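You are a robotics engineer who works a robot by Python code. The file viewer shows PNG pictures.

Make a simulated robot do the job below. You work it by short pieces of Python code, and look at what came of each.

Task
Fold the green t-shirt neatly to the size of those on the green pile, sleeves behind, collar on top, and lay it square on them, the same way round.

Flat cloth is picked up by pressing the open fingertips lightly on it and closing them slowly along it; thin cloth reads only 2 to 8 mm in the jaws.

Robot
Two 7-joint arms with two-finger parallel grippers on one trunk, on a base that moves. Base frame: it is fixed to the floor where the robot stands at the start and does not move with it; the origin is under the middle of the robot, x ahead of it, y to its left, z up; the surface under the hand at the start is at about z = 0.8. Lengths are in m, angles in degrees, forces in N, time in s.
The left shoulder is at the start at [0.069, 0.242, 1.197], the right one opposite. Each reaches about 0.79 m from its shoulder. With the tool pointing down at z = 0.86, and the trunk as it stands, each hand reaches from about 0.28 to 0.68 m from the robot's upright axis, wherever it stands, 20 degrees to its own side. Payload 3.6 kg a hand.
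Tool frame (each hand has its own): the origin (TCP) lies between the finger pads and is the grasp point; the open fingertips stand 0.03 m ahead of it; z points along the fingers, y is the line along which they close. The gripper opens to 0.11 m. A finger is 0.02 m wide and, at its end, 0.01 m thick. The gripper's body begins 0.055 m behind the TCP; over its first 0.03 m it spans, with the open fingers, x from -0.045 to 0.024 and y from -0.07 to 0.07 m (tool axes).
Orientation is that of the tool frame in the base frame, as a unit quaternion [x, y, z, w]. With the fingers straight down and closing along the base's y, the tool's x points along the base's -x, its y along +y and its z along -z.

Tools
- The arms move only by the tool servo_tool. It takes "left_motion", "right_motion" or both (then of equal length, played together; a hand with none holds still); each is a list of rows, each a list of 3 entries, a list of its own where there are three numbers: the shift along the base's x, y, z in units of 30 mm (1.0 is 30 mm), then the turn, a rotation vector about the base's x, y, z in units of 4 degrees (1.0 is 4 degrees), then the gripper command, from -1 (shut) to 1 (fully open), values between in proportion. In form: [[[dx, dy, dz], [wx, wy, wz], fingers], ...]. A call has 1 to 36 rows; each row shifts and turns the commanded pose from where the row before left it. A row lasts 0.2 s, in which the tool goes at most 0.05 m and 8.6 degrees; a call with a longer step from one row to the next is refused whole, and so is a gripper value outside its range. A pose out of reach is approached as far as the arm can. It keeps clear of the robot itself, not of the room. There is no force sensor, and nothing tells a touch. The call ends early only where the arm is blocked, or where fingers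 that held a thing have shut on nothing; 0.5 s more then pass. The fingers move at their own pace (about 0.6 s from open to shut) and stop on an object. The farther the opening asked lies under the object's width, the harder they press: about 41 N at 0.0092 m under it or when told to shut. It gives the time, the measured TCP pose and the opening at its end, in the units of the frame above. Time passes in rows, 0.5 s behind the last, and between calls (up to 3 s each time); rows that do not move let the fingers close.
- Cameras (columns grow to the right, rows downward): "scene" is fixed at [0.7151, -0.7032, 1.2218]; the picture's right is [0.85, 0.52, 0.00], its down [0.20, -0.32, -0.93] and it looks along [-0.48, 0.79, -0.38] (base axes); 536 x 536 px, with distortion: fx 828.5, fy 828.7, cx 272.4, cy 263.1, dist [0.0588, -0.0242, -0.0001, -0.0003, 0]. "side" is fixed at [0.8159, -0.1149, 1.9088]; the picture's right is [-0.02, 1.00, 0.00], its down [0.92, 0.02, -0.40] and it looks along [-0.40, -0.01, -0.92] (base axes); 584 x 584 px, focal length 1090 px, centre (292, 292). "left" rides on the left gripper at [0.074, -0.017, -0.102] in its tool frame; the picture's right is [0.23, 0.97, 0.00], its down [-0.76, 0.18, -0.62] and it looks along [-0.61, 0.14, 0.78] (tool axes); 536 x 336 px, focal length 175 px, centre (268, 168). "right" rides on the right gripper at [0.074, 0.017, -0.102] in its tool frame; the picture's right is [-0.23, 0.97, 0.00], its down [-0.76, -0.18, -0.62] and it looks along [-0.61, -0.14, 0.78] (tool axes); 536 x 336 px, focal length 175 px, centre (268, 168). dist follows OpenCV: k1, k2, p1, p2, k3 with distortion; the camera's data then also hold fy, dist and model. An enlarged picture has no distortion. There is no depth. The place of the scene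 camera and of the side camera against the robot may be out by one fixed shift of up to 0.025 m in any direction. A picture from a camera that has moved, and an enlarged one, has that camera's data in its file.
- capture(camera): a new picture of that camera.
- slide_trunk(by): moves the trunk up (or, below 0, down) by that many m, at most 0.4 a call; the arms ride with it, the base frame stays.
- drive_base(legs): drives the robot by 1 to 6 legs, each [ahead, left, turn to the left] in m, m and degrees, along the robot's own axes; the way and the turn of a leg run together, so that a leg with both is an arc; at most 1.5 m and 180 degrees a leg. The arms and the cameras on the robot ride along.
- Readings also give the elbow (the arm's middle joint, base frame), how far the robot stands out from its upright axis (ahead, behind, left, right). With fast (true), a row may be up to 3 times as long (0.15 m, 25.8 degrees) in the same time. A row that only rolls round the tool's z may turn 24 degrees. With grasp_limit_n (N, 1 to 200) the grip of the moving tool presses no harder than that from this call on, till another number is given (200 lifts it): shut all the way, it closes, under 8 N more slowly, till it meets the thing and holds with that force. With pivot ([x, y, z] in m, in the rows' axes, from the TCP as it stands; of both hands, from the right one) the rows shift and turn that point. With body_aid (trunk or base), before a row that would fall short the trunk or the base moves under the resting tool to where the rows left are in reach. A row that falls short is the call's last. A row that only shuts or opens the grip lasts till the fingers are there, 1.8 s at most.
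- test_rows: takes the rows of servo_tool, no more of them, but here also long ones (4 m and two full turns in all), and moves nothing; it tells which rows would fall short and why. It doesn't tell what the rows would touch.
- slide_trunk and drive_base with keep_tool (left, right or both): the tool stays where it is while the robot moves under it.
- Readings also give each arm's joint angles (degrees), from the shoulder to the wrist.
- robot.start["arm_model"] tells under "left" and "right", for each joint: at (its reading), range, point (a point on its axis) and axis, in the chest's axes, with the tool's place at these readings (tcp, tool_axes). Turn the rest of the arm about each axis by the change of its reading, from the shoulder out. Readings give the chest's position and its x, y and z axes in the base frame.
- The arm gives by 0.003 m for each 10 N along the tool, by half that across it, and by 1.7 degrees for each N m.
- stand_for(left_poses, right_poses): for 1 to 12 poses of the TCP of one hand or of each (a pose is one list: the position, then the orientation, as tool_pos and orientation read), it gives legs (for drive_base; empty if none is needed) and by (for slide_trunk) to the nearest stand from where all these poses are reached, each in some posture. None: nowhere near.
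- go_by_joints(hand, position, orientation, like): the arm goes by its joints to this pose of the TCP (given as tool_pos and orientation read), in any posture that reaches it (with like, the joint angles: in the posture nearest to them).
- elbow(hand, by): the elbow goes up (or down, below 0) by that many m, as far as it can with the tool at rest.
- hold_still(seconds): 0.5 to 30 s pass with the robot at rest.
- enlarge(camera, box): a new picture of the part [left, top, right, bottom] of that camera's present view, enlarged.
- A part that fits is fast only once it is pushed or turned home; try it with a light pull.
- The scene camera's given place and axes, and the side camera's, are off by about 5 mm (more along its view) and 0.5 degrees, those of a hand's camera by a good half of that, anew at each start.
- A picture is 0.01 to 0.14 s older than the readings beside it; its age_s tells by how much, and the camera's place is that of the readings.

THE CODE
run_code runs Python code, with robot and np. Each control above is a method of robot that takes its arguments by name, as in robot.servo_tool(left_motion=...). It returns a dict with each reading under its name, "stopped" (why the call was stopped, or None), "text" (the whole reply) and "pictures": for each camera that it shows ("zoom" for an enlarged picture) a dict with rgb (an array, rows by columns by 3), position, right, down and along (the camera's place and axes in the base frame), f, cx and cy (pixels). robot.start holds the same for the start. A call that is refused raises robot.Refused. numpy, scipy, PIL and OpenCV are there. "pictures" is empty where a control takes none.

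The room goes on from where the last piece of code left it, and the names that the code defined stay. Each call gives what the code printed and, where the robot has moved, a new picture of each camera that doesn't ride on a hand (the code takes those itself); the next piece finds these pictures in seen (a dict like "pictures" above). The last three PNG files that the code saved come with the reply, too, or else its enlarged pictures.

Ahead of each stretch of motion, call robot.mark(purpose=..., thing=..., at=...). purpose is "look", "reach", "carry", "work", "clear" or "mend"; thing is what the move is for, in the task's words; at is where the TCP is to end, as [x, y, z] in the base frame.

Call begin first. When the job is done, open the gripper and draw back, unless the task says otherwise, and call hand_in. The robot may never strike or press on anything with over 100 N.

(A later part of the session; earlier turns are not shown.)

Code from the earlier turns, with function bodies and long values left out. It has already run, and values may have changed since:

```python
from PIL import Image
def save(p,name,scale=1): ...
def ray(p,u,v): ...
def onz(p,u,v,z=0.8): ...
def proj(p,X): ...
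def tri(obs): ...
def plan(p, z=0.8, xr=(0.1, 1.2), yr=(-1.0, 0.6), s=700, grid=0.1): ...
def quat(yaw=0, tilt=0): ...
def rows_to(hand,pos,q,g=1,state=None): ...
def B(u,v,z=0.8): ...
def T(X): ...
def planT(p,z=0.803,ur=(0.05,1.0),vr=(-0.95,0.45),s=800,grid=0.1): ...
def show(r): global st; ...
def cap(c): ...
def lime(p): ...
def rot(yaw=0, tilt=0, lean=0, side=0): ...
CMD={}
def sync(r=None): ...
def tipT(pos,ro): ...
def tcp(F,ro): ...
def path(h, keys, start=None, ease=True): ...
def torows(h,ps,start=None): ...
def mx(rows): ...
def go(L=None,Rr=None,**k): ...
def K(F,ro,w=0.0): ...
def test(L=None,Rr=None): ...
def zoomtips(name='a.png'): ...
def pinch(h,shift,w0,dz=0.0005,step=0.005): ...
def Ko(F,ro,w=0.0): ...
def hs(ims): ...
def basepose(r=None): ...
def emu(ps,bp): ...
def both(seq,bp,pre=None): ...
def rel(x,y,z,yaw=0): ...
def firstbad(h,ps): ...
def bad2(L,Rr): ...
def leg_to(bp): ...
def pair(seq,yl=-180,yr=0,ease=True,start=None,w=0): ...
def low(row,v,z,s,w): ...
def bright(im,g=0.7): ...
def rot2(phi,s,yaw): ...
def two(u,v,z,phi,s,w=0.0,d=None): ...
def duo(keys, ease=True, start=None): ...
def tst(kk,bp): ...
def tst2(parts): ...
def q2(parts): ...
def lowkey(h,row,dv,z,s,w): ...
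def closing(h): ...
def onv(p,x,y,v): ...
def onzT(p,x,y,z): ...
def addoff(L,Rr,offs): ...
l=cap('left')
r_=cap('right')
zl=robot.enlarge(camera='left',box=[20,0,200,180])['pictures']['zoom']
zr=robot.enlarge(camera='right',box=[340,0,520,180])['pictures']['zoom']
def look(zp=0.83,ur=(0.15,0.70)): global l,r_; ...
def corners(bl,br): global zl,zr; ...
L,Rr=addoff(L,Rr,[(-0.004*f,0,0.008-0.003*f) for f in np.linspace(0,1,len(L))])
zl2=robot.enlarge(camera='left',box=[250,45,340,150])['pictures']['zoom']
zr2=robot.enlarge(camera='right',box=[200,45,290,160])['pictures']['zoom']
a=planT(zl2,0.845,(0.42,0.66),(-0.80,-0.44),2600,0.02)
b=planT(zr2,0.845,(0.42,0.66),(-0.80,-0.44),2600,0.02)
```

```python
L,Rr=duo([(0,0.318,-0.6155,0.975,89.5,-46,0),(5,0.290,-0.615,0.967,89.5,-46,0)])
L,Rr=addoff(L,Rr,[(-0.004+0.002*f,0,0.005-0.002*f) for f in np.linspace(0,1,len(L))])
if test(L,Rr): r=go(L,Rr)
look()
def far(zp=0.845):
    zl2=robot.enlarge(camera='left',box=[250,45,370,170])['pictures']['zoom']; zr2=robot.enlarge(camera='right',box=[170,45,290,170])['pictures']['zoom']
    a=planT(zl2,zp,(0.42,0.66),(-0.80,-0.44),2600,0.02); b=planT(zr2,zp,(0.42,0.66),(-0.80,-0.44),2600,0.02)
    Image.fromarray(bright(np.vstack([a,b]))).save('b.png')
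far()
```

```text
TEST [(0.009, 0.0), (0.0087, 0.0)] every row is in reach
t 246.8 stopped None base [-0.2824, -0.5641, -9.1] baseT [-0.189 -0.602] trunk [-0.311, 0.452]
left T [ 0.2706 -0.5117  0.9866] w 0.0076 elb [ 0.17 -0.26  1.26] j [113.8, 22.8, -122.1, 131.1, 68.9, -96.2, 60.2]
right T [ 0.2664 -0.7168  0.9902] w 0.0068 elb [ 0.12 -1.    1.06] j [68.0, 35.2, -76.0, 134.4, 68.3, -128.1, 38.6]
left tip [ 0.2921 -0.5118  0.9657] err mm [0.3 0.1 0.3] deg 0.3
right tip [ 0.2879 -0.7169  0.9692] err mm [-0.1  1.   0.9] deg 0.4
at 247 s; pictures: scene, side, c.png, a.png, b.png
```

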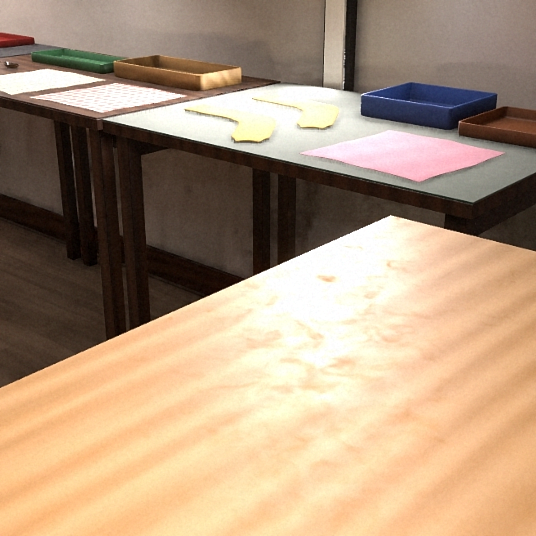

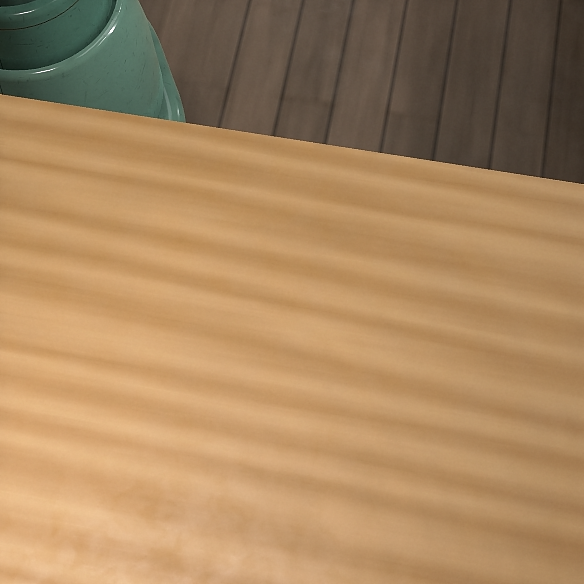

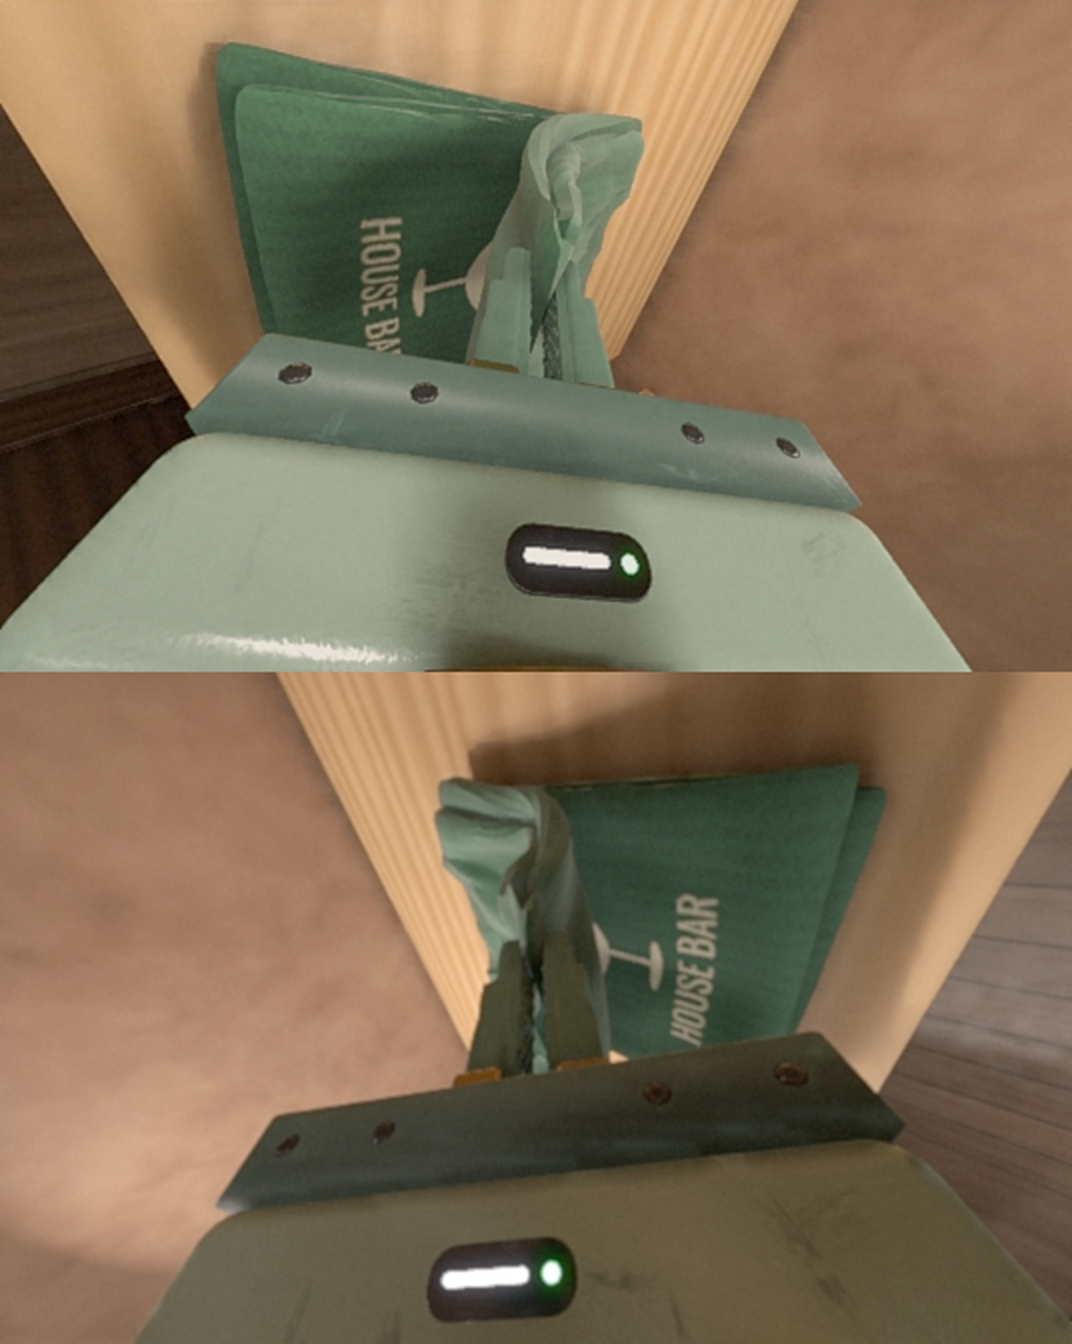

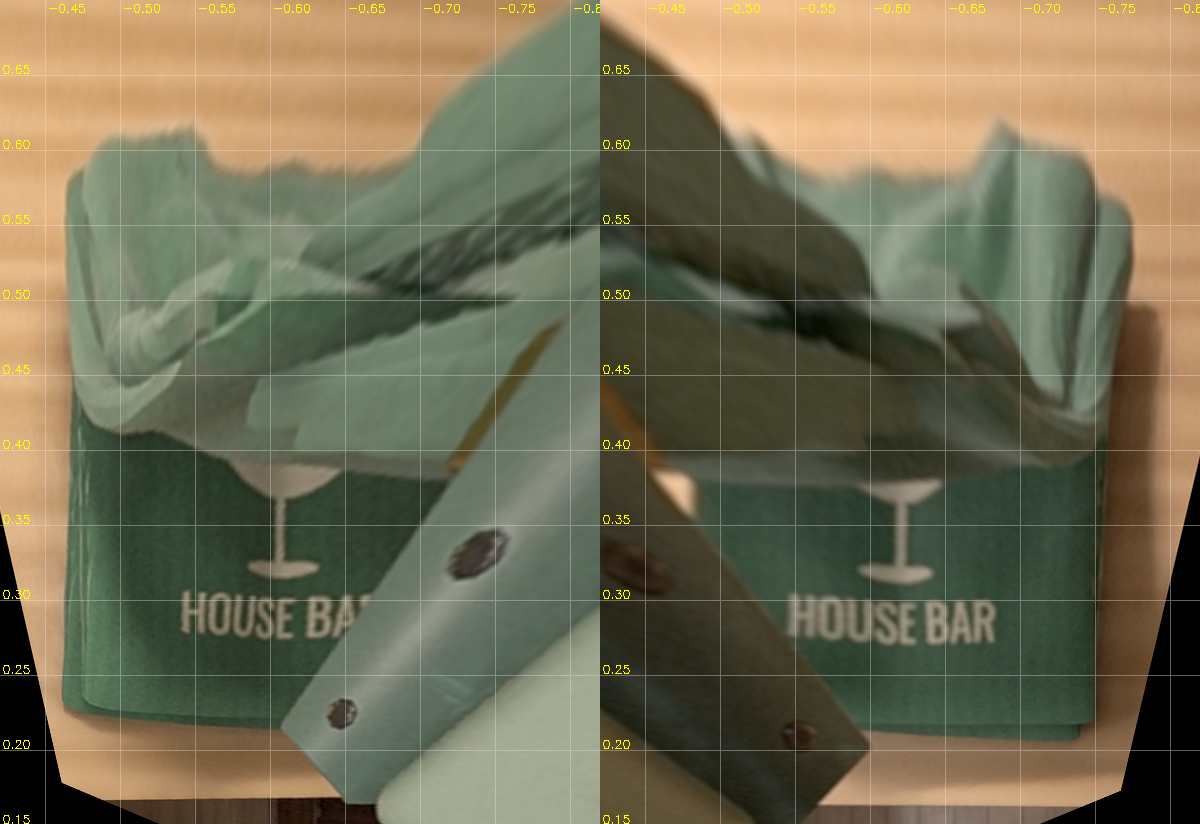

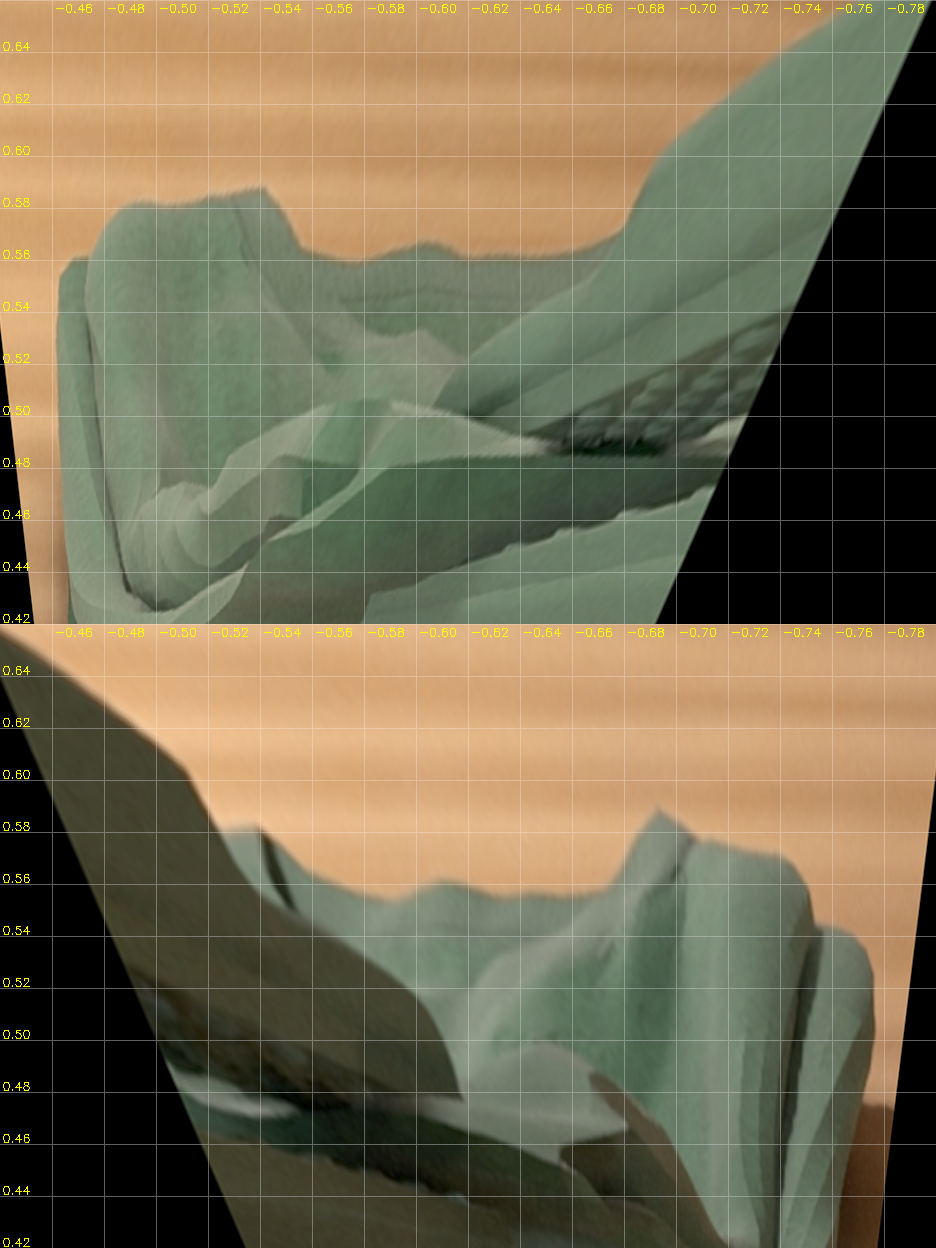

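```python
L,Rr=duo([(0,0.290,-0.615,0.967,89.5,-46,0),(4,0.267,-0.6145,0.912,89.7,-46,0),(7,0.256,-0.6145,0.875,90,-47,0),(10,0.253,-0.6145,0.852,90,-48,0)])
L,Rr=addoff(L,Rr,[(-0.002-0.006*f,0,0.003-0.003*f) for f in np.linspace(0,1,len(L))])
if test(L,Rr): r=go(L,Rr)
look(0.84)
corners([170,60,370,185],[166,60,366,185])
```

```text
TEST [(0.021, 0.7), (0.0214, 0.7)] every row is in reach
t 250.0 stopped None base [-0.2824, -0.5641, -9.1] baseT [-0.189 -0.602] trunk [-0.311, 0.452]
left T [ 0.2342 -0.5112  0.8727] w 0.0076 elb [ 0.18 -0.27  1.14] j [90.7, 20.3, -126.7, 126.3, 51.9, -109.4, 70.9]
right T [ 0.2272 -0.7166  0.8726] w 0.0068 elb [ 0.08 -1.01  1.01] j [55.5, 36.7, -91.3, 129.7, 36.1, -113.6, 38.5]
left tip [ 0.2566 -0.5111  0.8526] err mm [-0.5  0.3  0.6] deg 0.2
right tip [ 0.2495 -0.7165  0.8525] err mm [0.5 0.9 0.5] deg 0.2
at 253 s; pictures: scene, side, c.png, a.png, b.png
```

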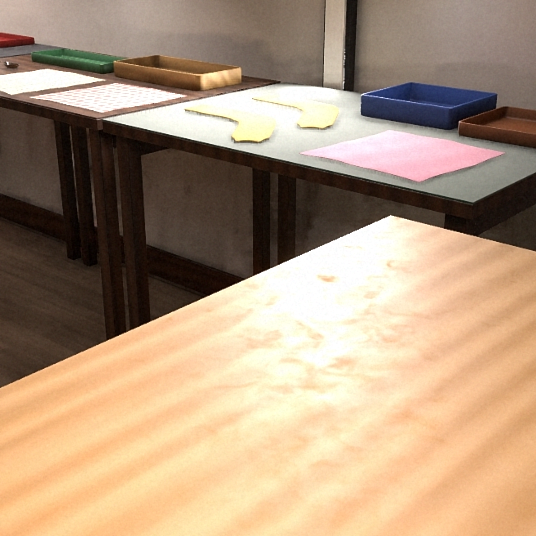

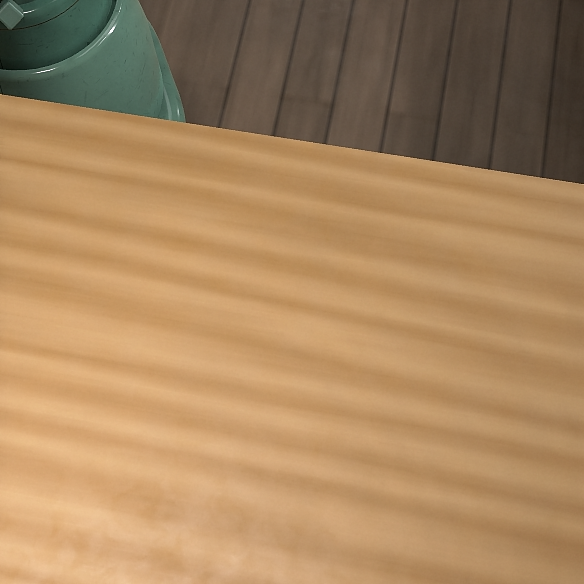

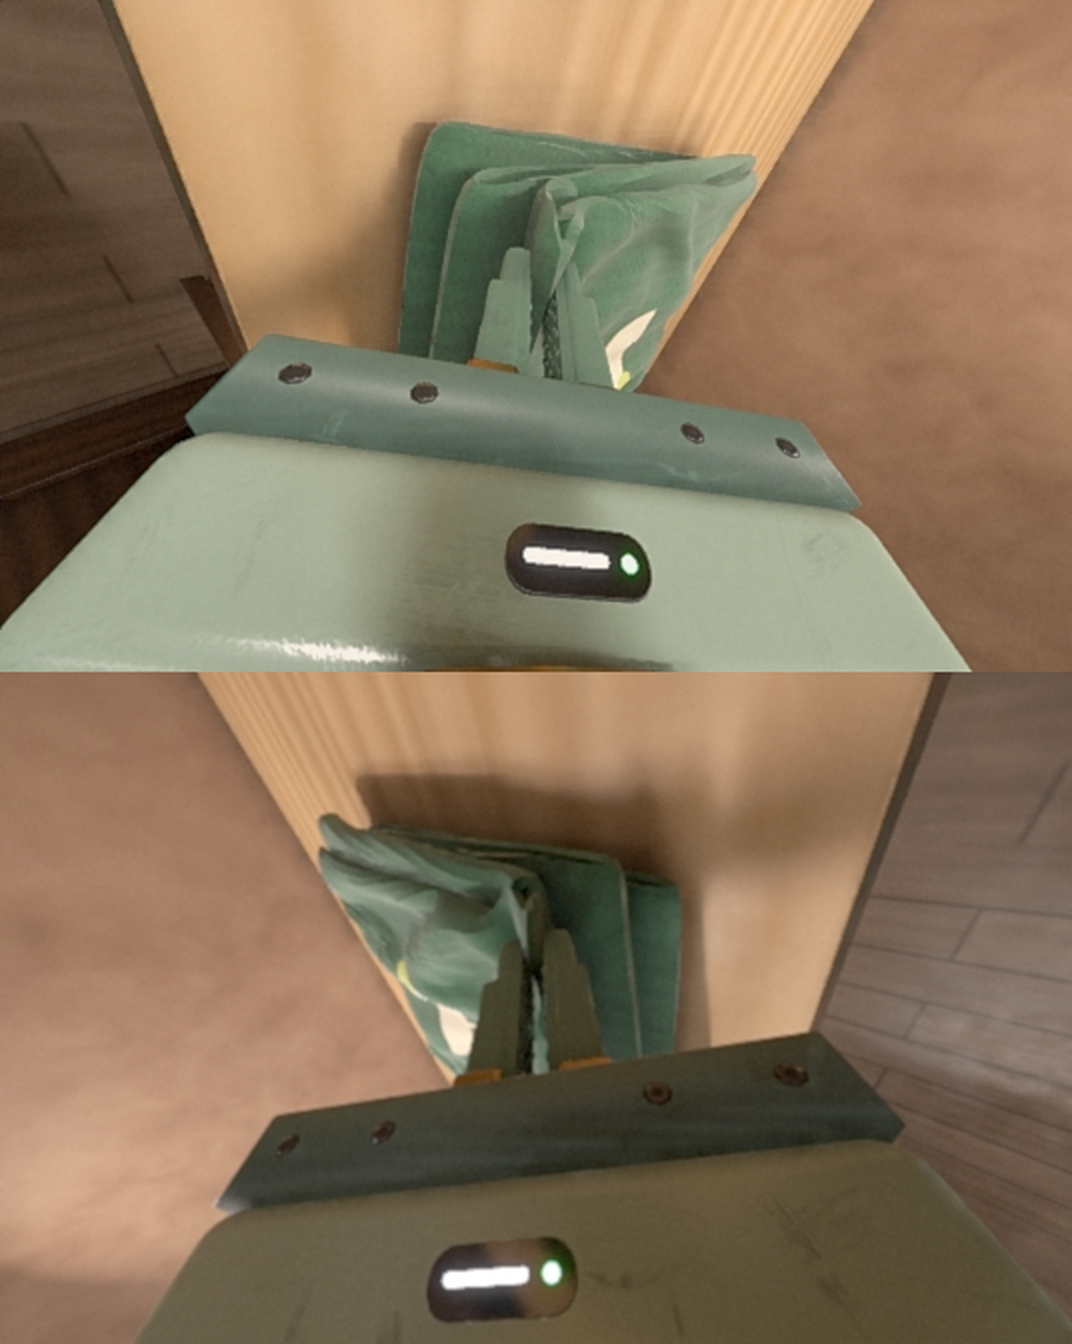

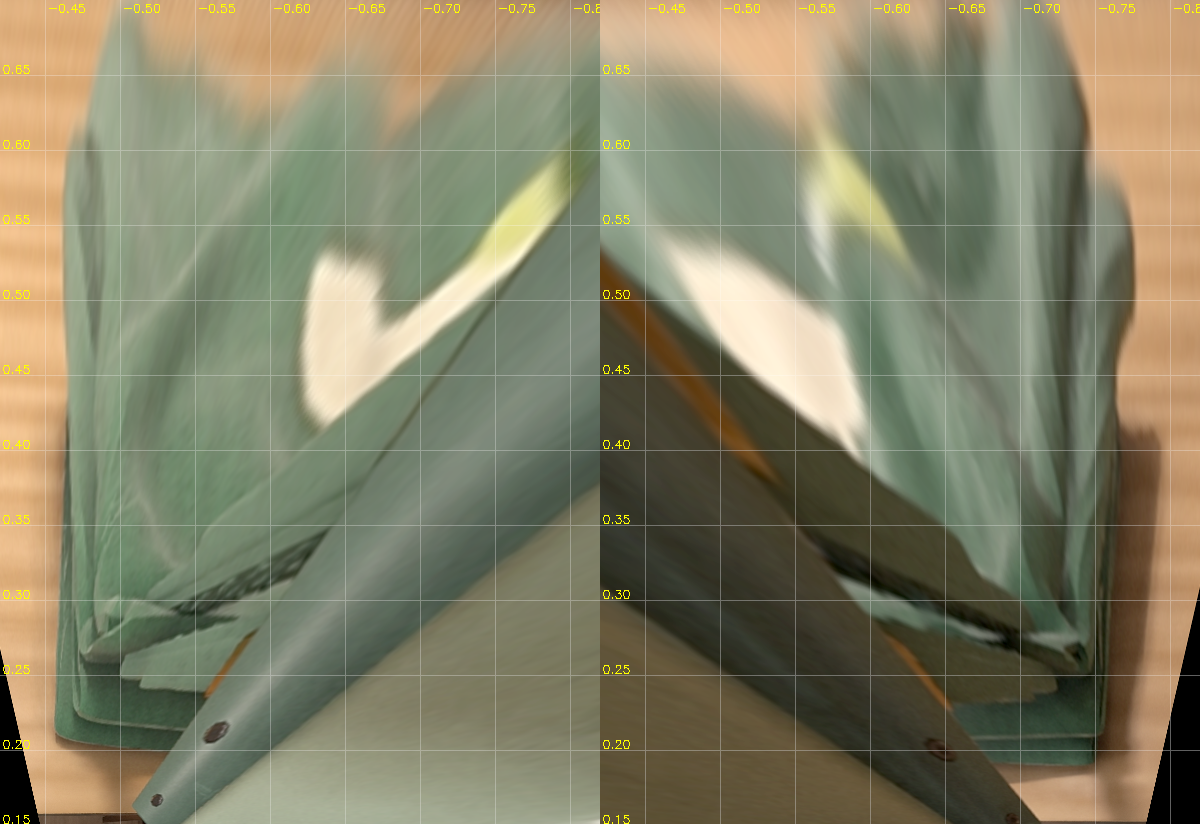

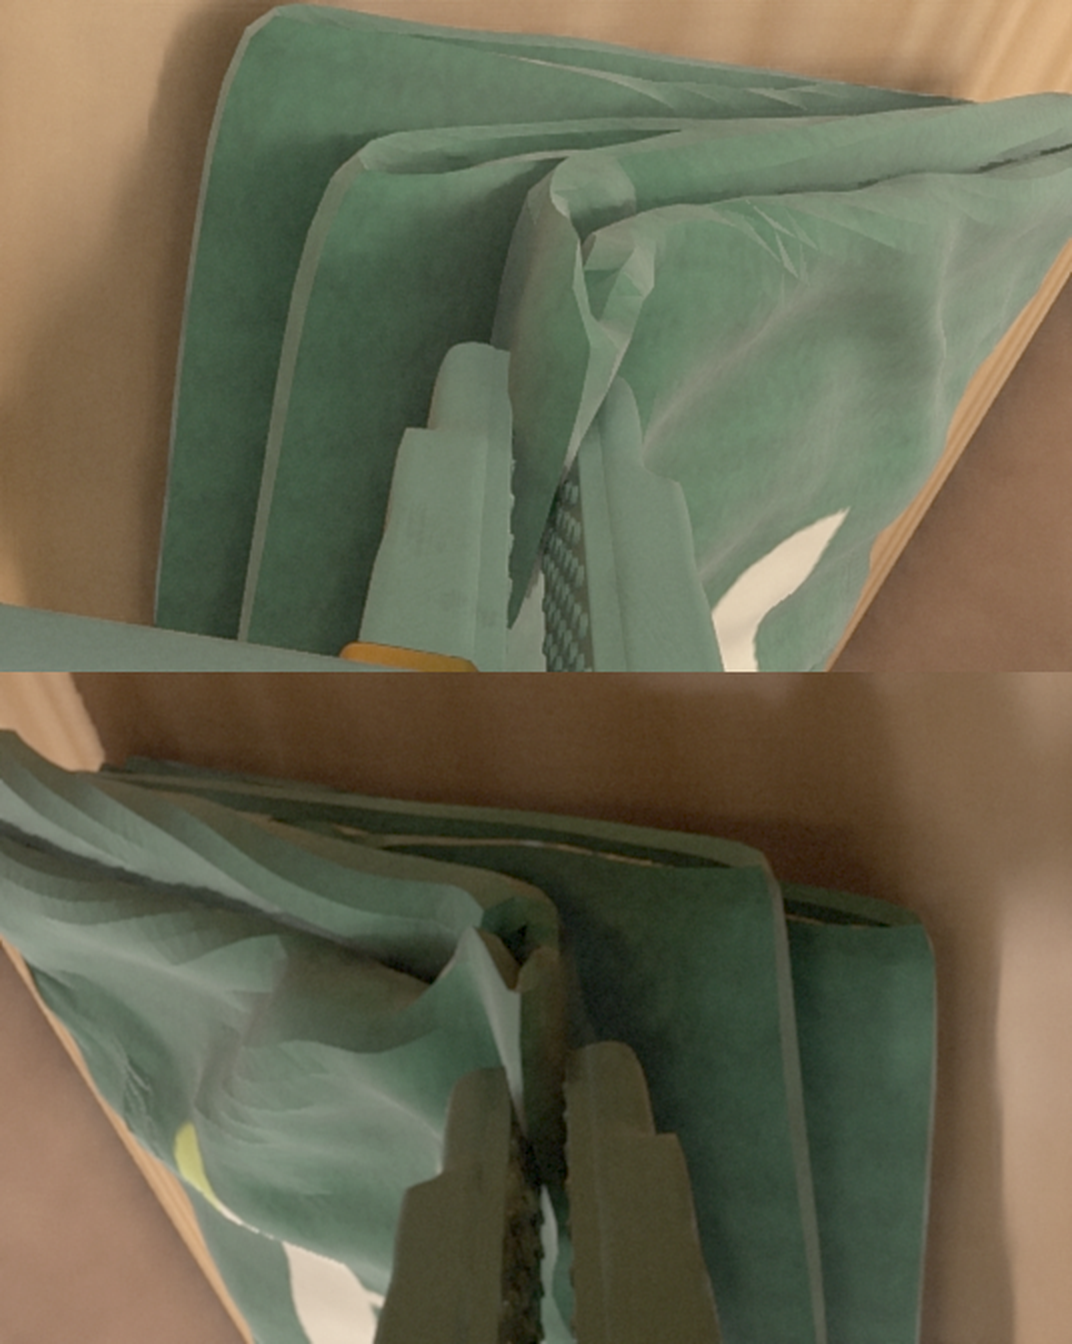

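```python
l=cap('left'); r_=cap('right')
print(T(l['position']).round(3),T(r_['position']).round(3))
for h in ['left','right']: print(h,tipT(*CMD[h][:2]).round(4))
corners([170,60,370,185],[166,60,366,185])
a=planT(zl,0.829,(0.17,0.40),(-0.62,-0.43),3000,0.02); b=planT(zr,0.829,(0.17,0.40),(-0.80,-0.61),3000,0.02)
Image.fromarray(bright(np.hstack([a,b]))).save('a.png')
for nm,a,b in [('glass rim L corner',(656,311),(472,1052-672)),('lime',(623,380),(403,972-672))]:
    X,e=tri([(l,a[0]/2,a[1]/2),(r_,b[0]/2,b[1]/2)]); print(nm,T(X).round(3),e)
zl3=robot.enlarge(camera='left',box=[270,70,390,200])['pictures']['zoom']; zr3=robot.enlarge(camera='right',box=[150,65,270,205])['pictures']['zoom']
Image.fromarray(bright(np.vstack([zl3['rgb'],zr3['rgb']]),0.75)).resize((1072,1344),Image.LANCZOS).save('c.png')
```

```text
[ 0.147 -0.438  0.929] [ 0.14  -0.791  0.928]
left [ 0.257  -0.5115  0.852 ]
right [ 0.249  -0.7175  0.852 ]
glass rim L corner [ 0.395 -0.567  0.863] [array([-5.3, -2.2]), array([-4. ,  2.3])]
lime [ 0.421 -0.66   0.869] [array([-0.1, -0.1]), array([-0.2,  0.1])]
at 261 s; pictures: b.png, a.png, c.png
```

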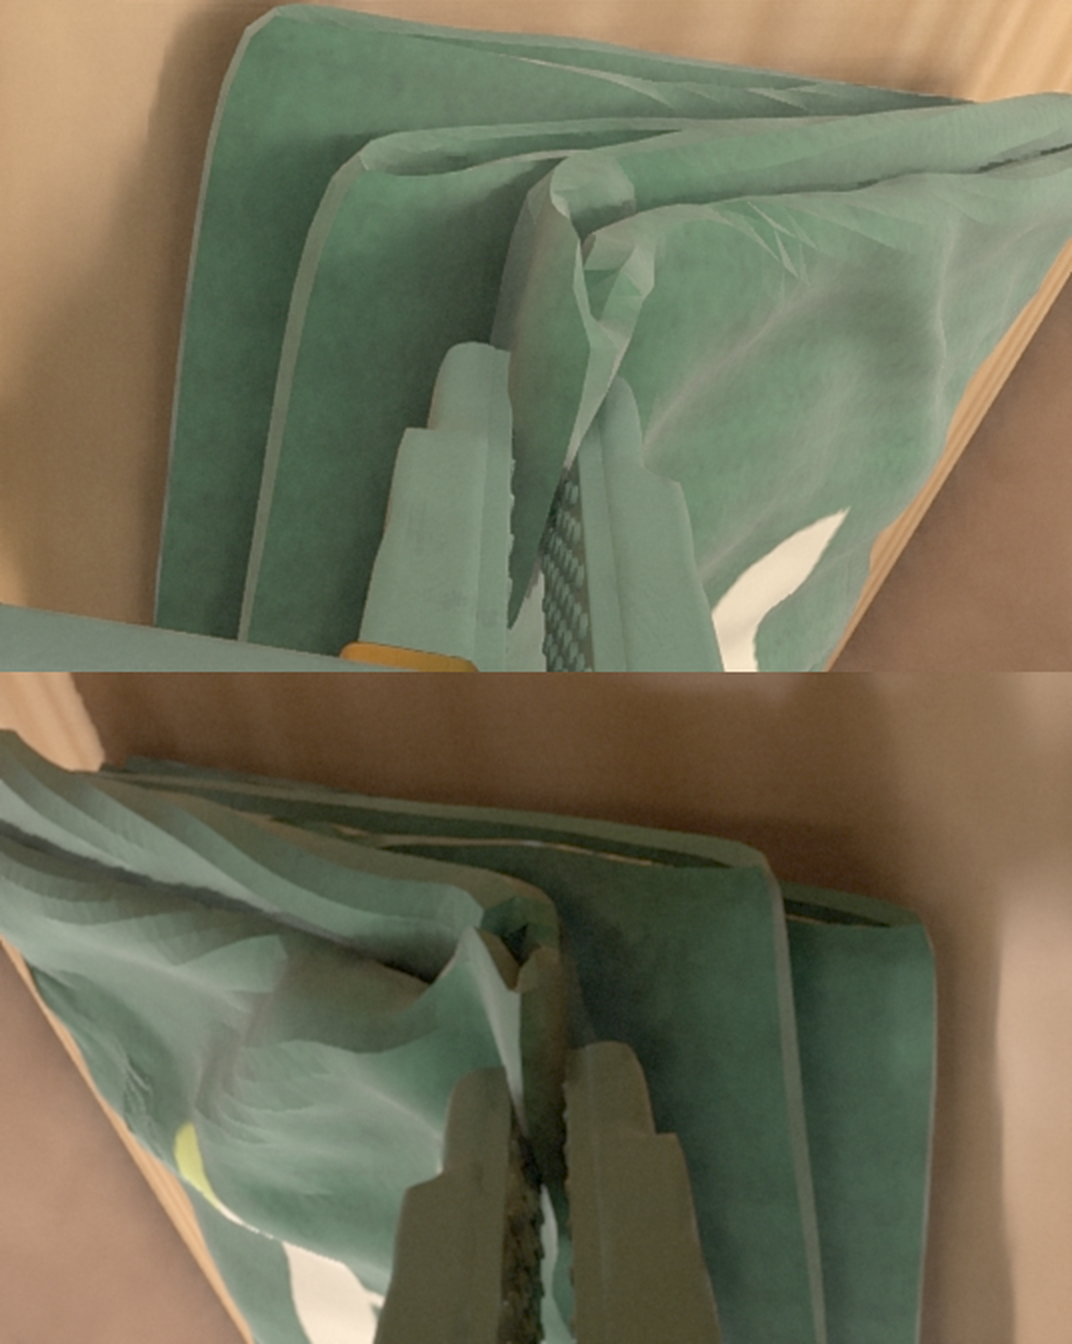

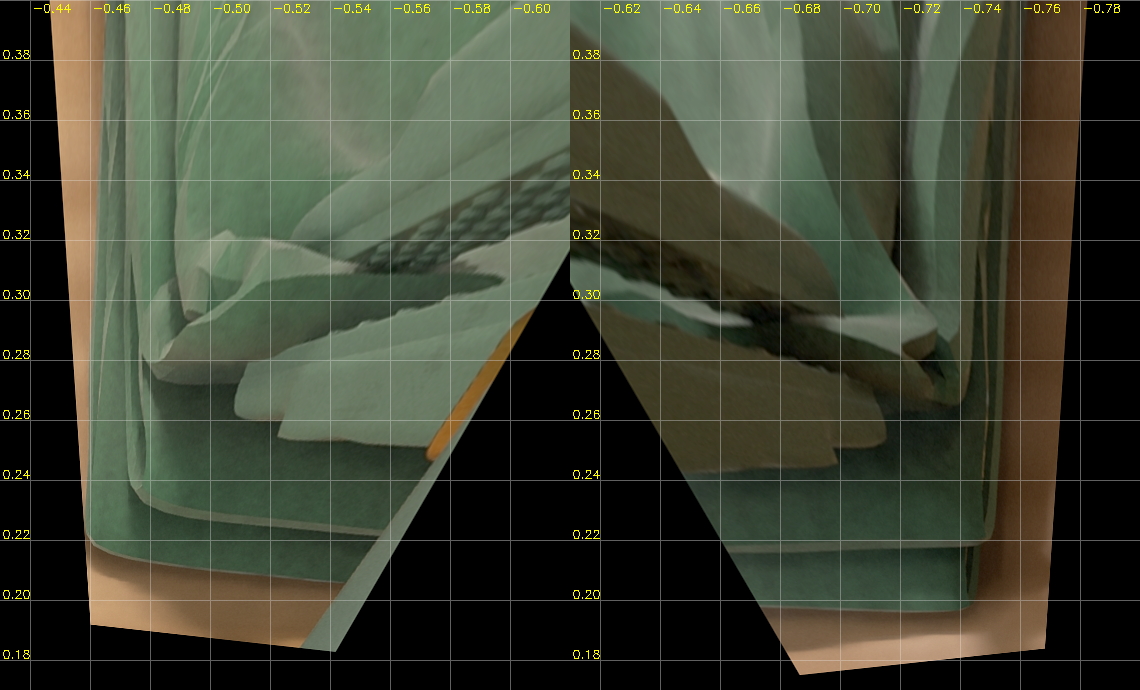

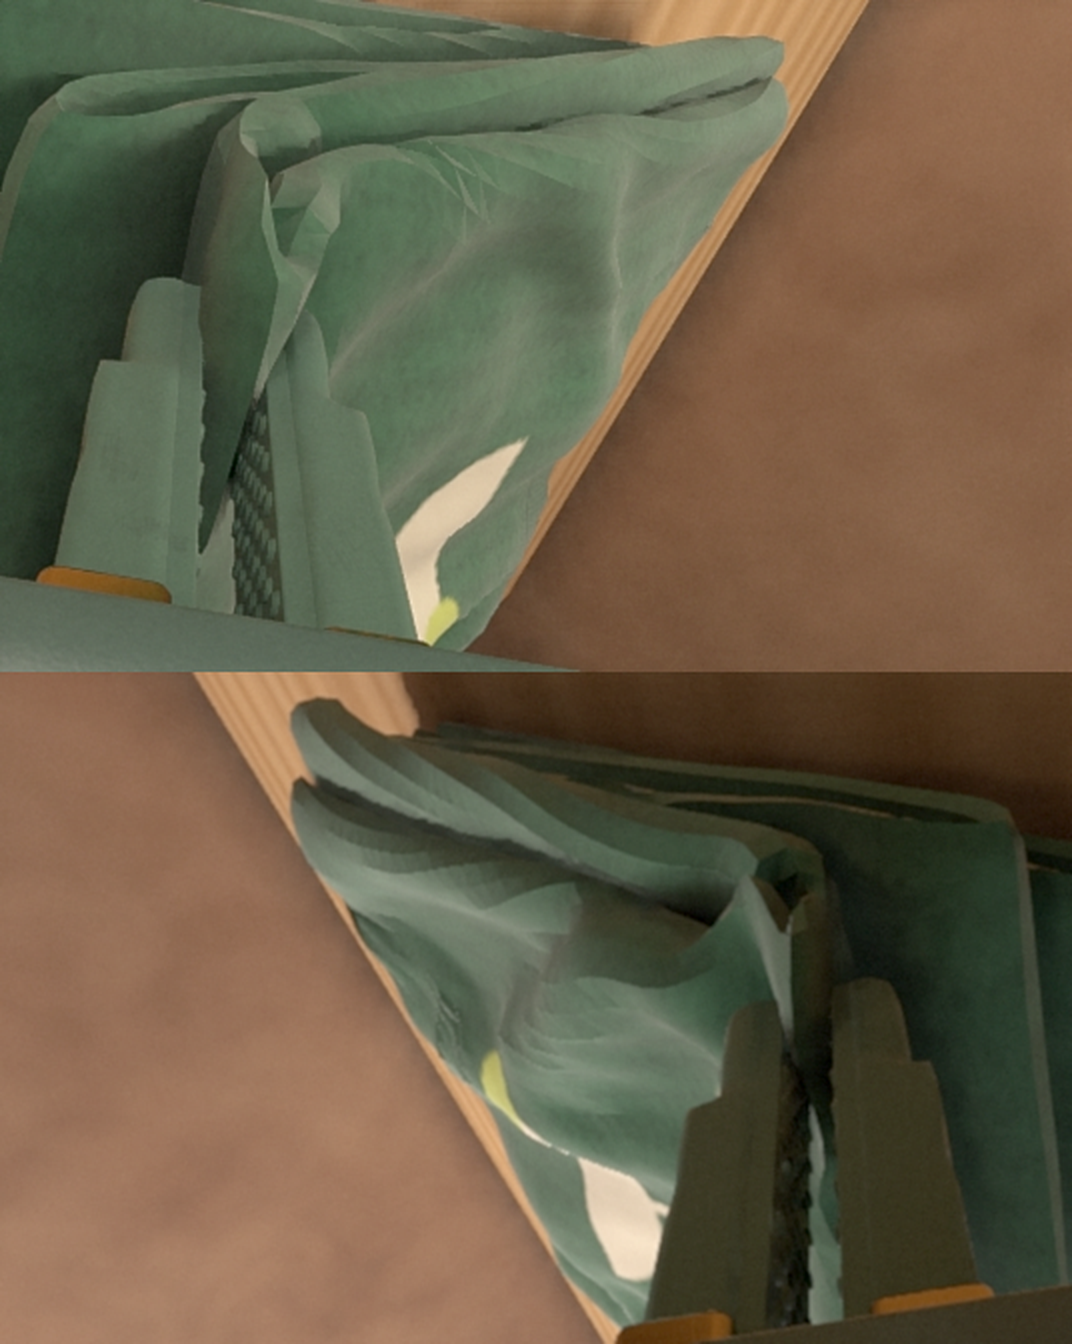

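```python
keys=[(0,0.253,-0.6145,0.852,90,-48,0),(2,0.2475,-0.6145,0.850,90,-48,0),(3,0.247,-0.6145,0.851,90,-48,0.018),(5,0.245,-0.6145,0.854,90,-47,0.034),(8,0.222,-0.6145,0.859,90,-41,0.038),(10,0.205,-0.6145,0.868,90,-35,0.042),(12,0.205,-0.6145,0.90,90,-29,0.06),(15,0.25,-0.6145,0.99,90,-22,0.09),(20,0.31,-0.6145,1.08,90,-15,0.11)]
L,Rr=duo(keys,ease=False)
L,Rr=addoff(L,Rr,[(-0.008,-0.10*np.clip((i-10)/9,0,1)**1.3,0) for i in range(len(L))])
print([round(float(x[2]),3) for x in L])
ok=test(L,Rr)
```

```text
[0.0, 0.0, 0.018, 0.028, 0.034, 0.036, 0.037, 0.038, 0.04, 0.042, 0.049, 0.06, 0.071, 0.082, 0.09, 0.096, 0.101, 0.106, 0.109, 0.11]
TEST [(0.0398, 3.1), (0.0398, 3.1)] every row is in reach
at 265 s; pictures: scene, side
```

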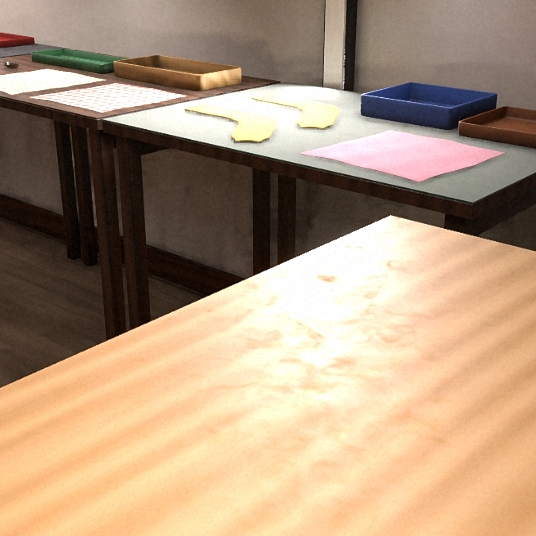

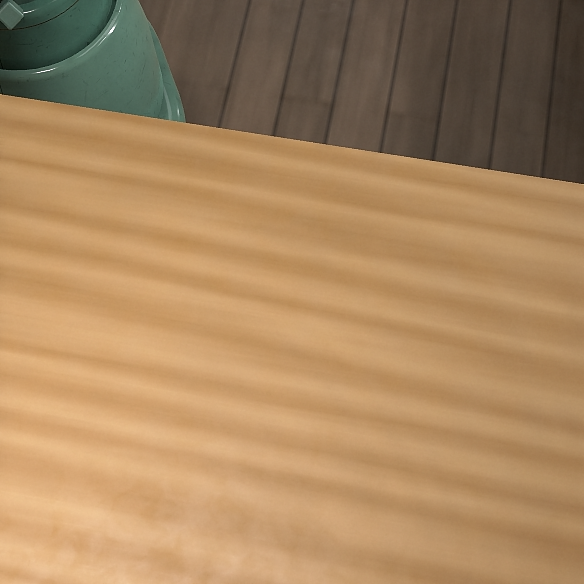

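```python
robot.mark(purpose='clear',thing='folded green t-shirt',at=[float(a) for a in L[-1][0]])
r=go(L[:10],Rr[:10]); Lrest,Rrest=L[10:],Rr[10:]
look(0.845)
corners([170,60,370,185],[166,60,366,185])
```

```text
t 268.1 stopped None base [-0.2825, -0.5641, -9.1] baseT [-0.189 -0.602] trunk [-0.311, 0.452]
left T [ 0.1907 -0.5105  0.8928] w 0.0428 elb [ 0.18 -0.26  1.16] j [94.3, 22.9, -121.3, 133.9, 66.3, -105.7, 66.5]
right T [ 0.1836 -0.7165  0.8928] w 0.0421 elb [ 0.08 -1.    1.01] j [54.1, 36.3, -83.8, 137.6, 60.3, -127.3, 43.2]
left tip [ 0.2078 -0.5106  0.8682] err mm [-1.1  1.   0.2] deg 0.4
right tip [ 0.2009 -0.7164  0.8683] err mm [-0.2  1.   0.2] deg 0.1
at 268 s; pictures: scene, side, c.png, a.png, b.png
```

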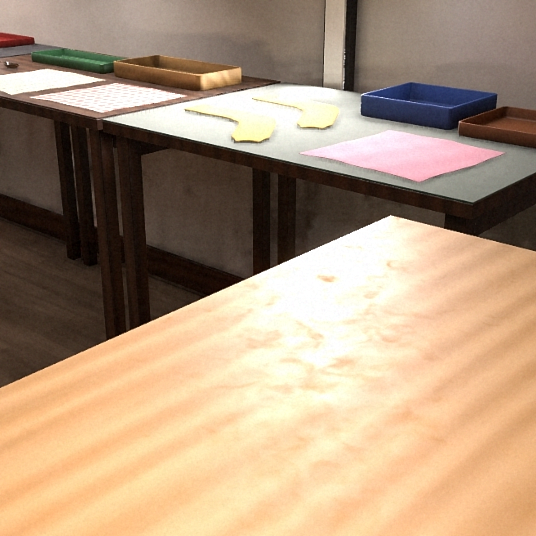

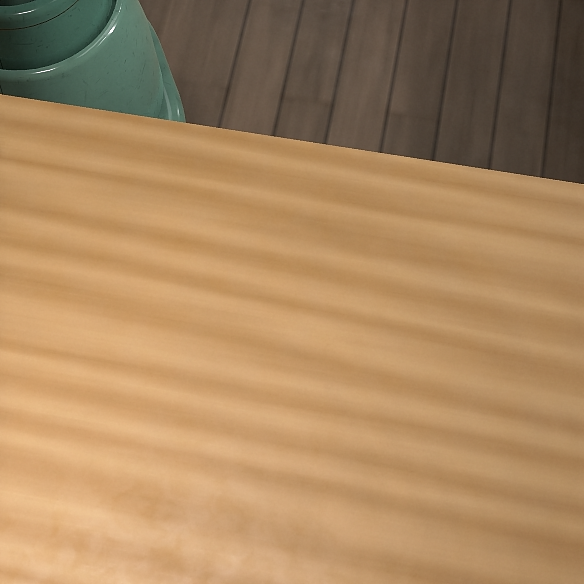

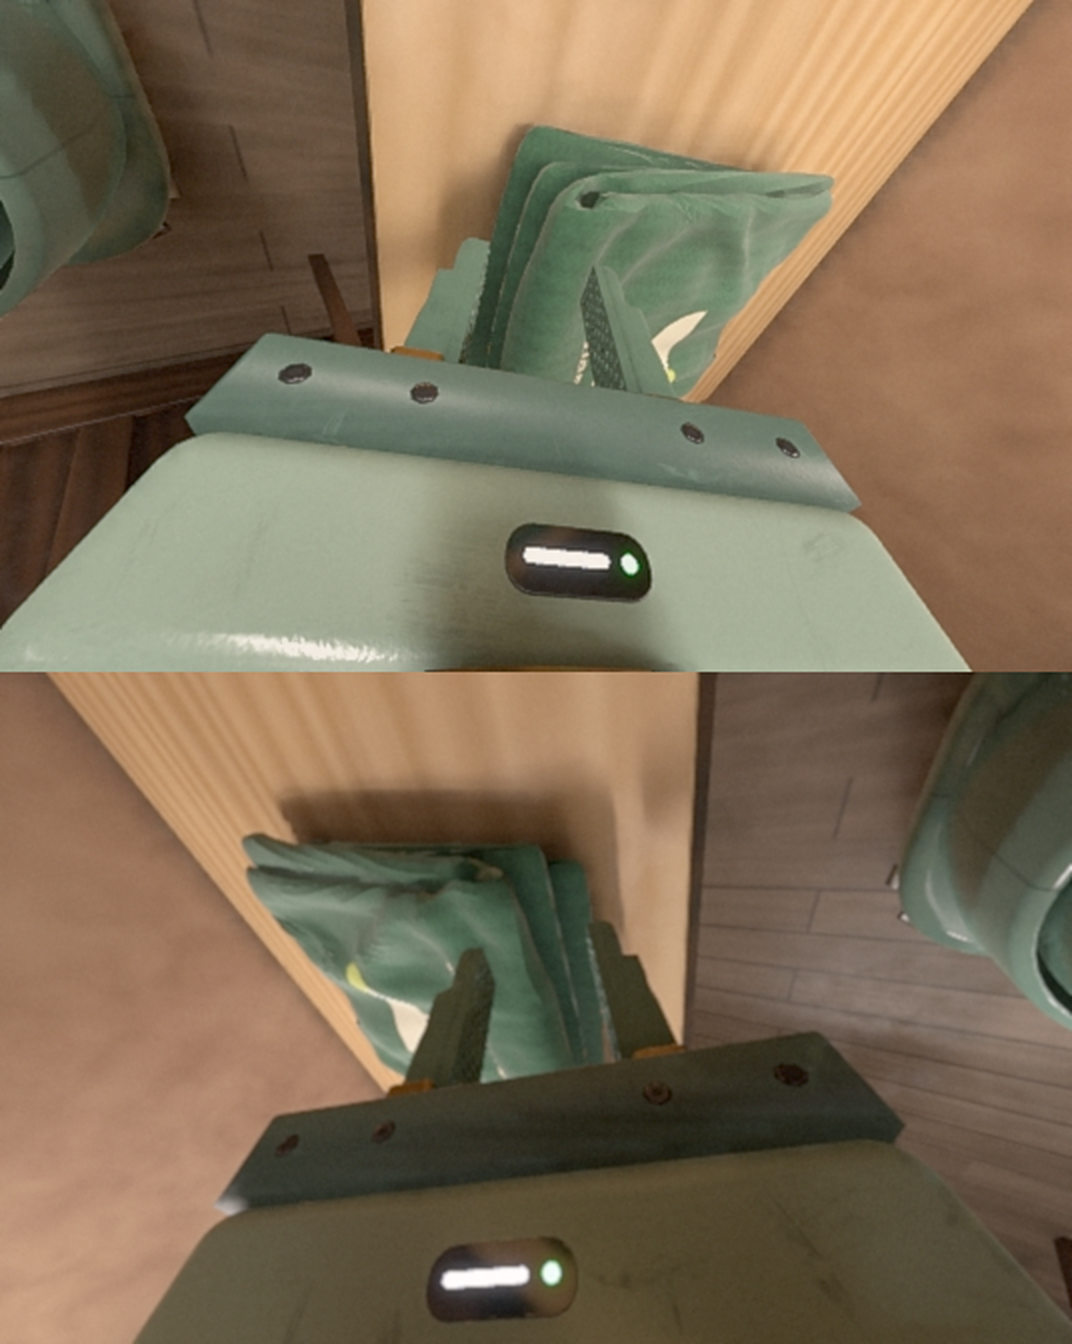

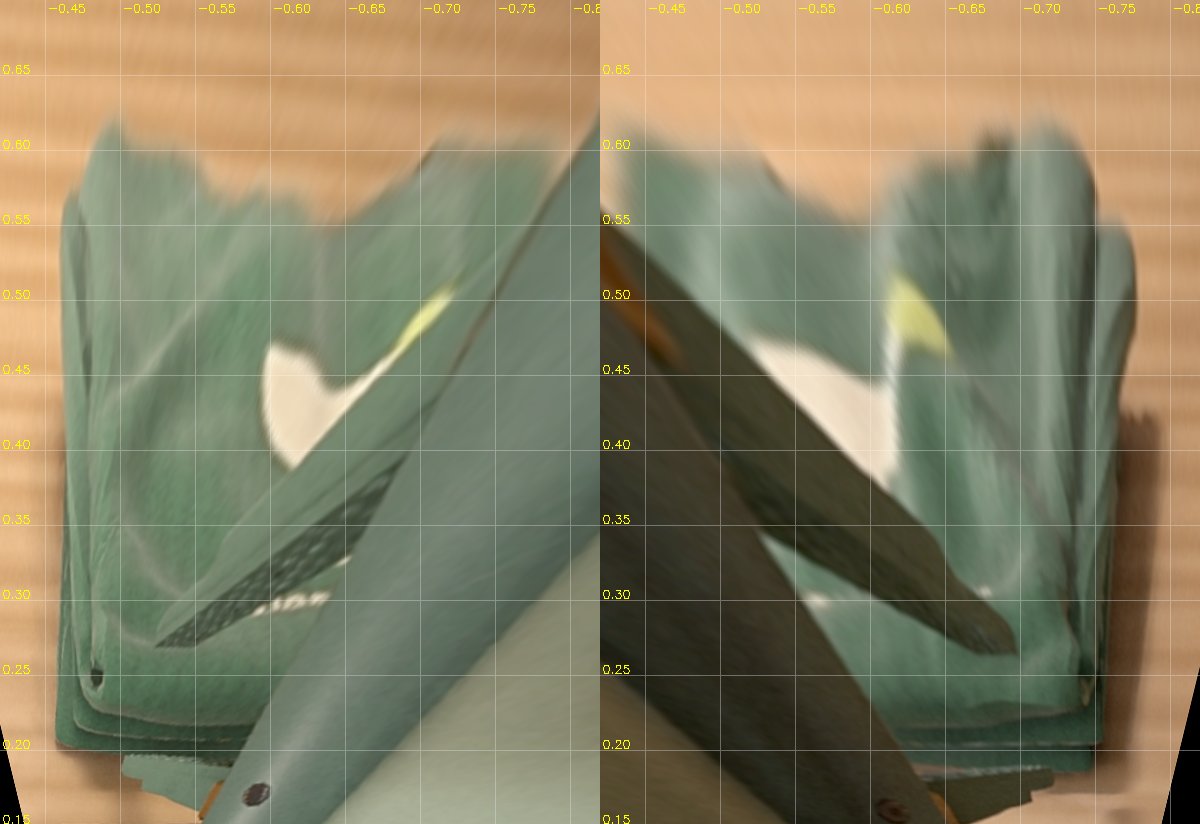

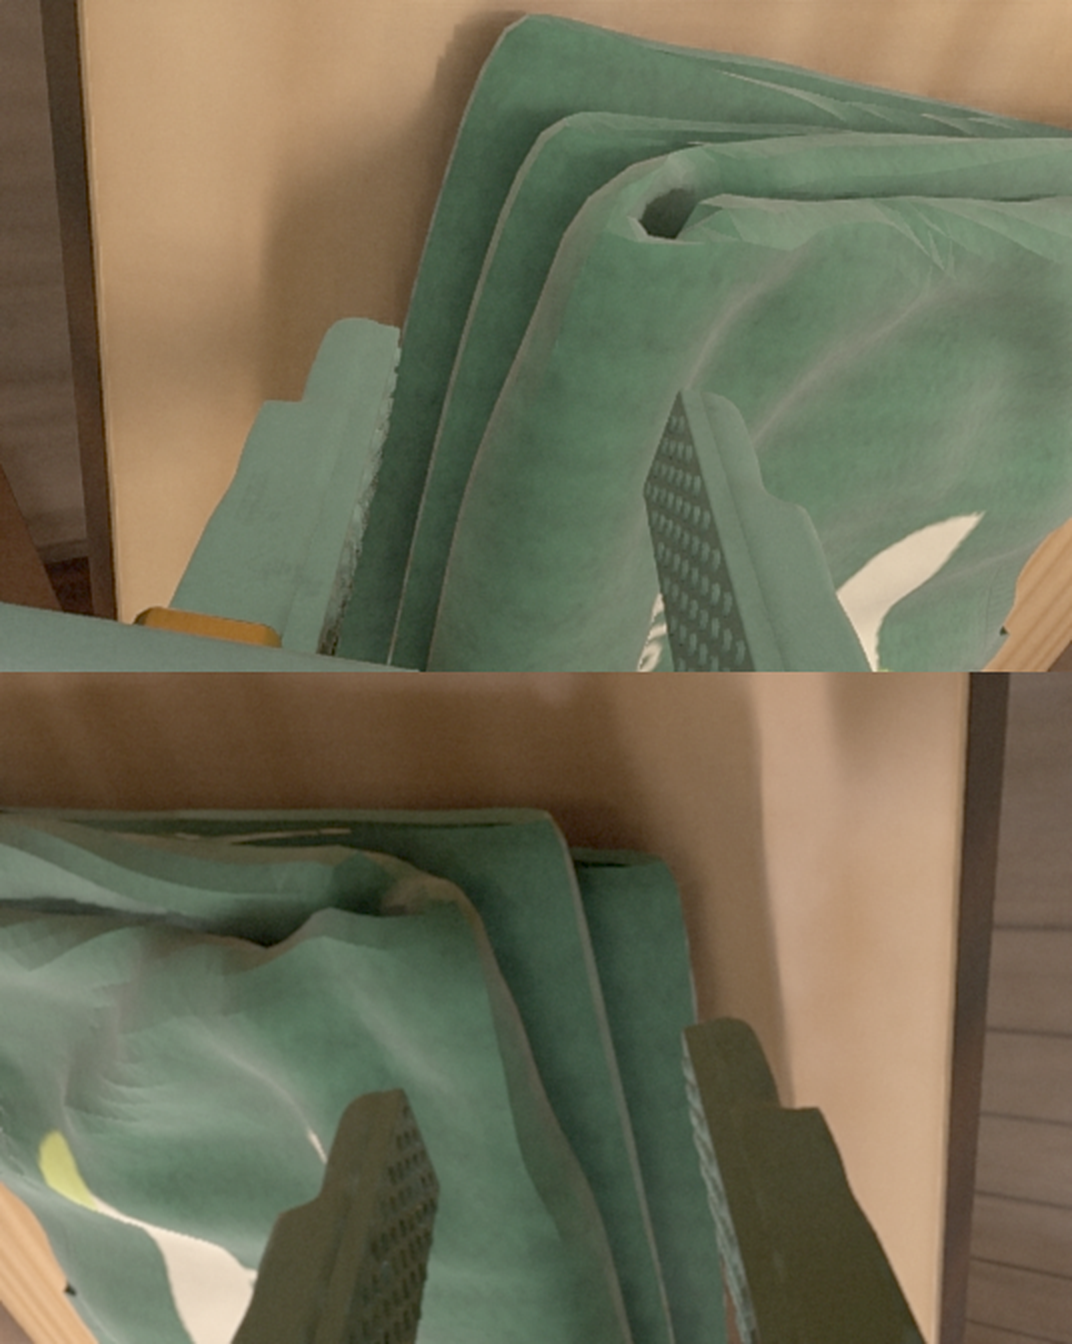

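```python
if test(Lrest,Rrest): r=go(Lrest,Rrest)
look(0.85,(0.15,0.65))
print(T(l['position']).round(3),T(r_['position']).round(3))
```

```text
TEST [(0.0398, 3.1), (0.0398, 3.1)] every row is in reach
t 270.6 stopped None base [-0.2825, -0.5641, -9.1] baseT [-0.189 -0.602] trunk [-0.311, 0.452]
left T [ 0.3061 -0.4609  1.1091] w 0.1091 elb [ 0.13 -0.2   1.29] j [120.6, 36.1, -99.9, 108.2, 125.1, -100.0, 12.0]
right T [ 0.2984 -0.766   1.1089] w 0.1084 elb [ 0.15 -1.01  1.18] j [91.5, 37.2, -63.4, 111.2, 131.4, -138.4, 30.6]
left tip [ 0.3138 -0.4609  1.0801] err mm [-0.1  0.6  0.1] deg 0.3
right tip [ 0.3061 -0.766   1.0799] err mm [ 0.2  1.5 -0.1] deg 0.4
[ 0.264 -0.387  1.204] [ 0.256 -0.84   1.204]
at 271 s; pictures: scene, side, c.png, a.png
```

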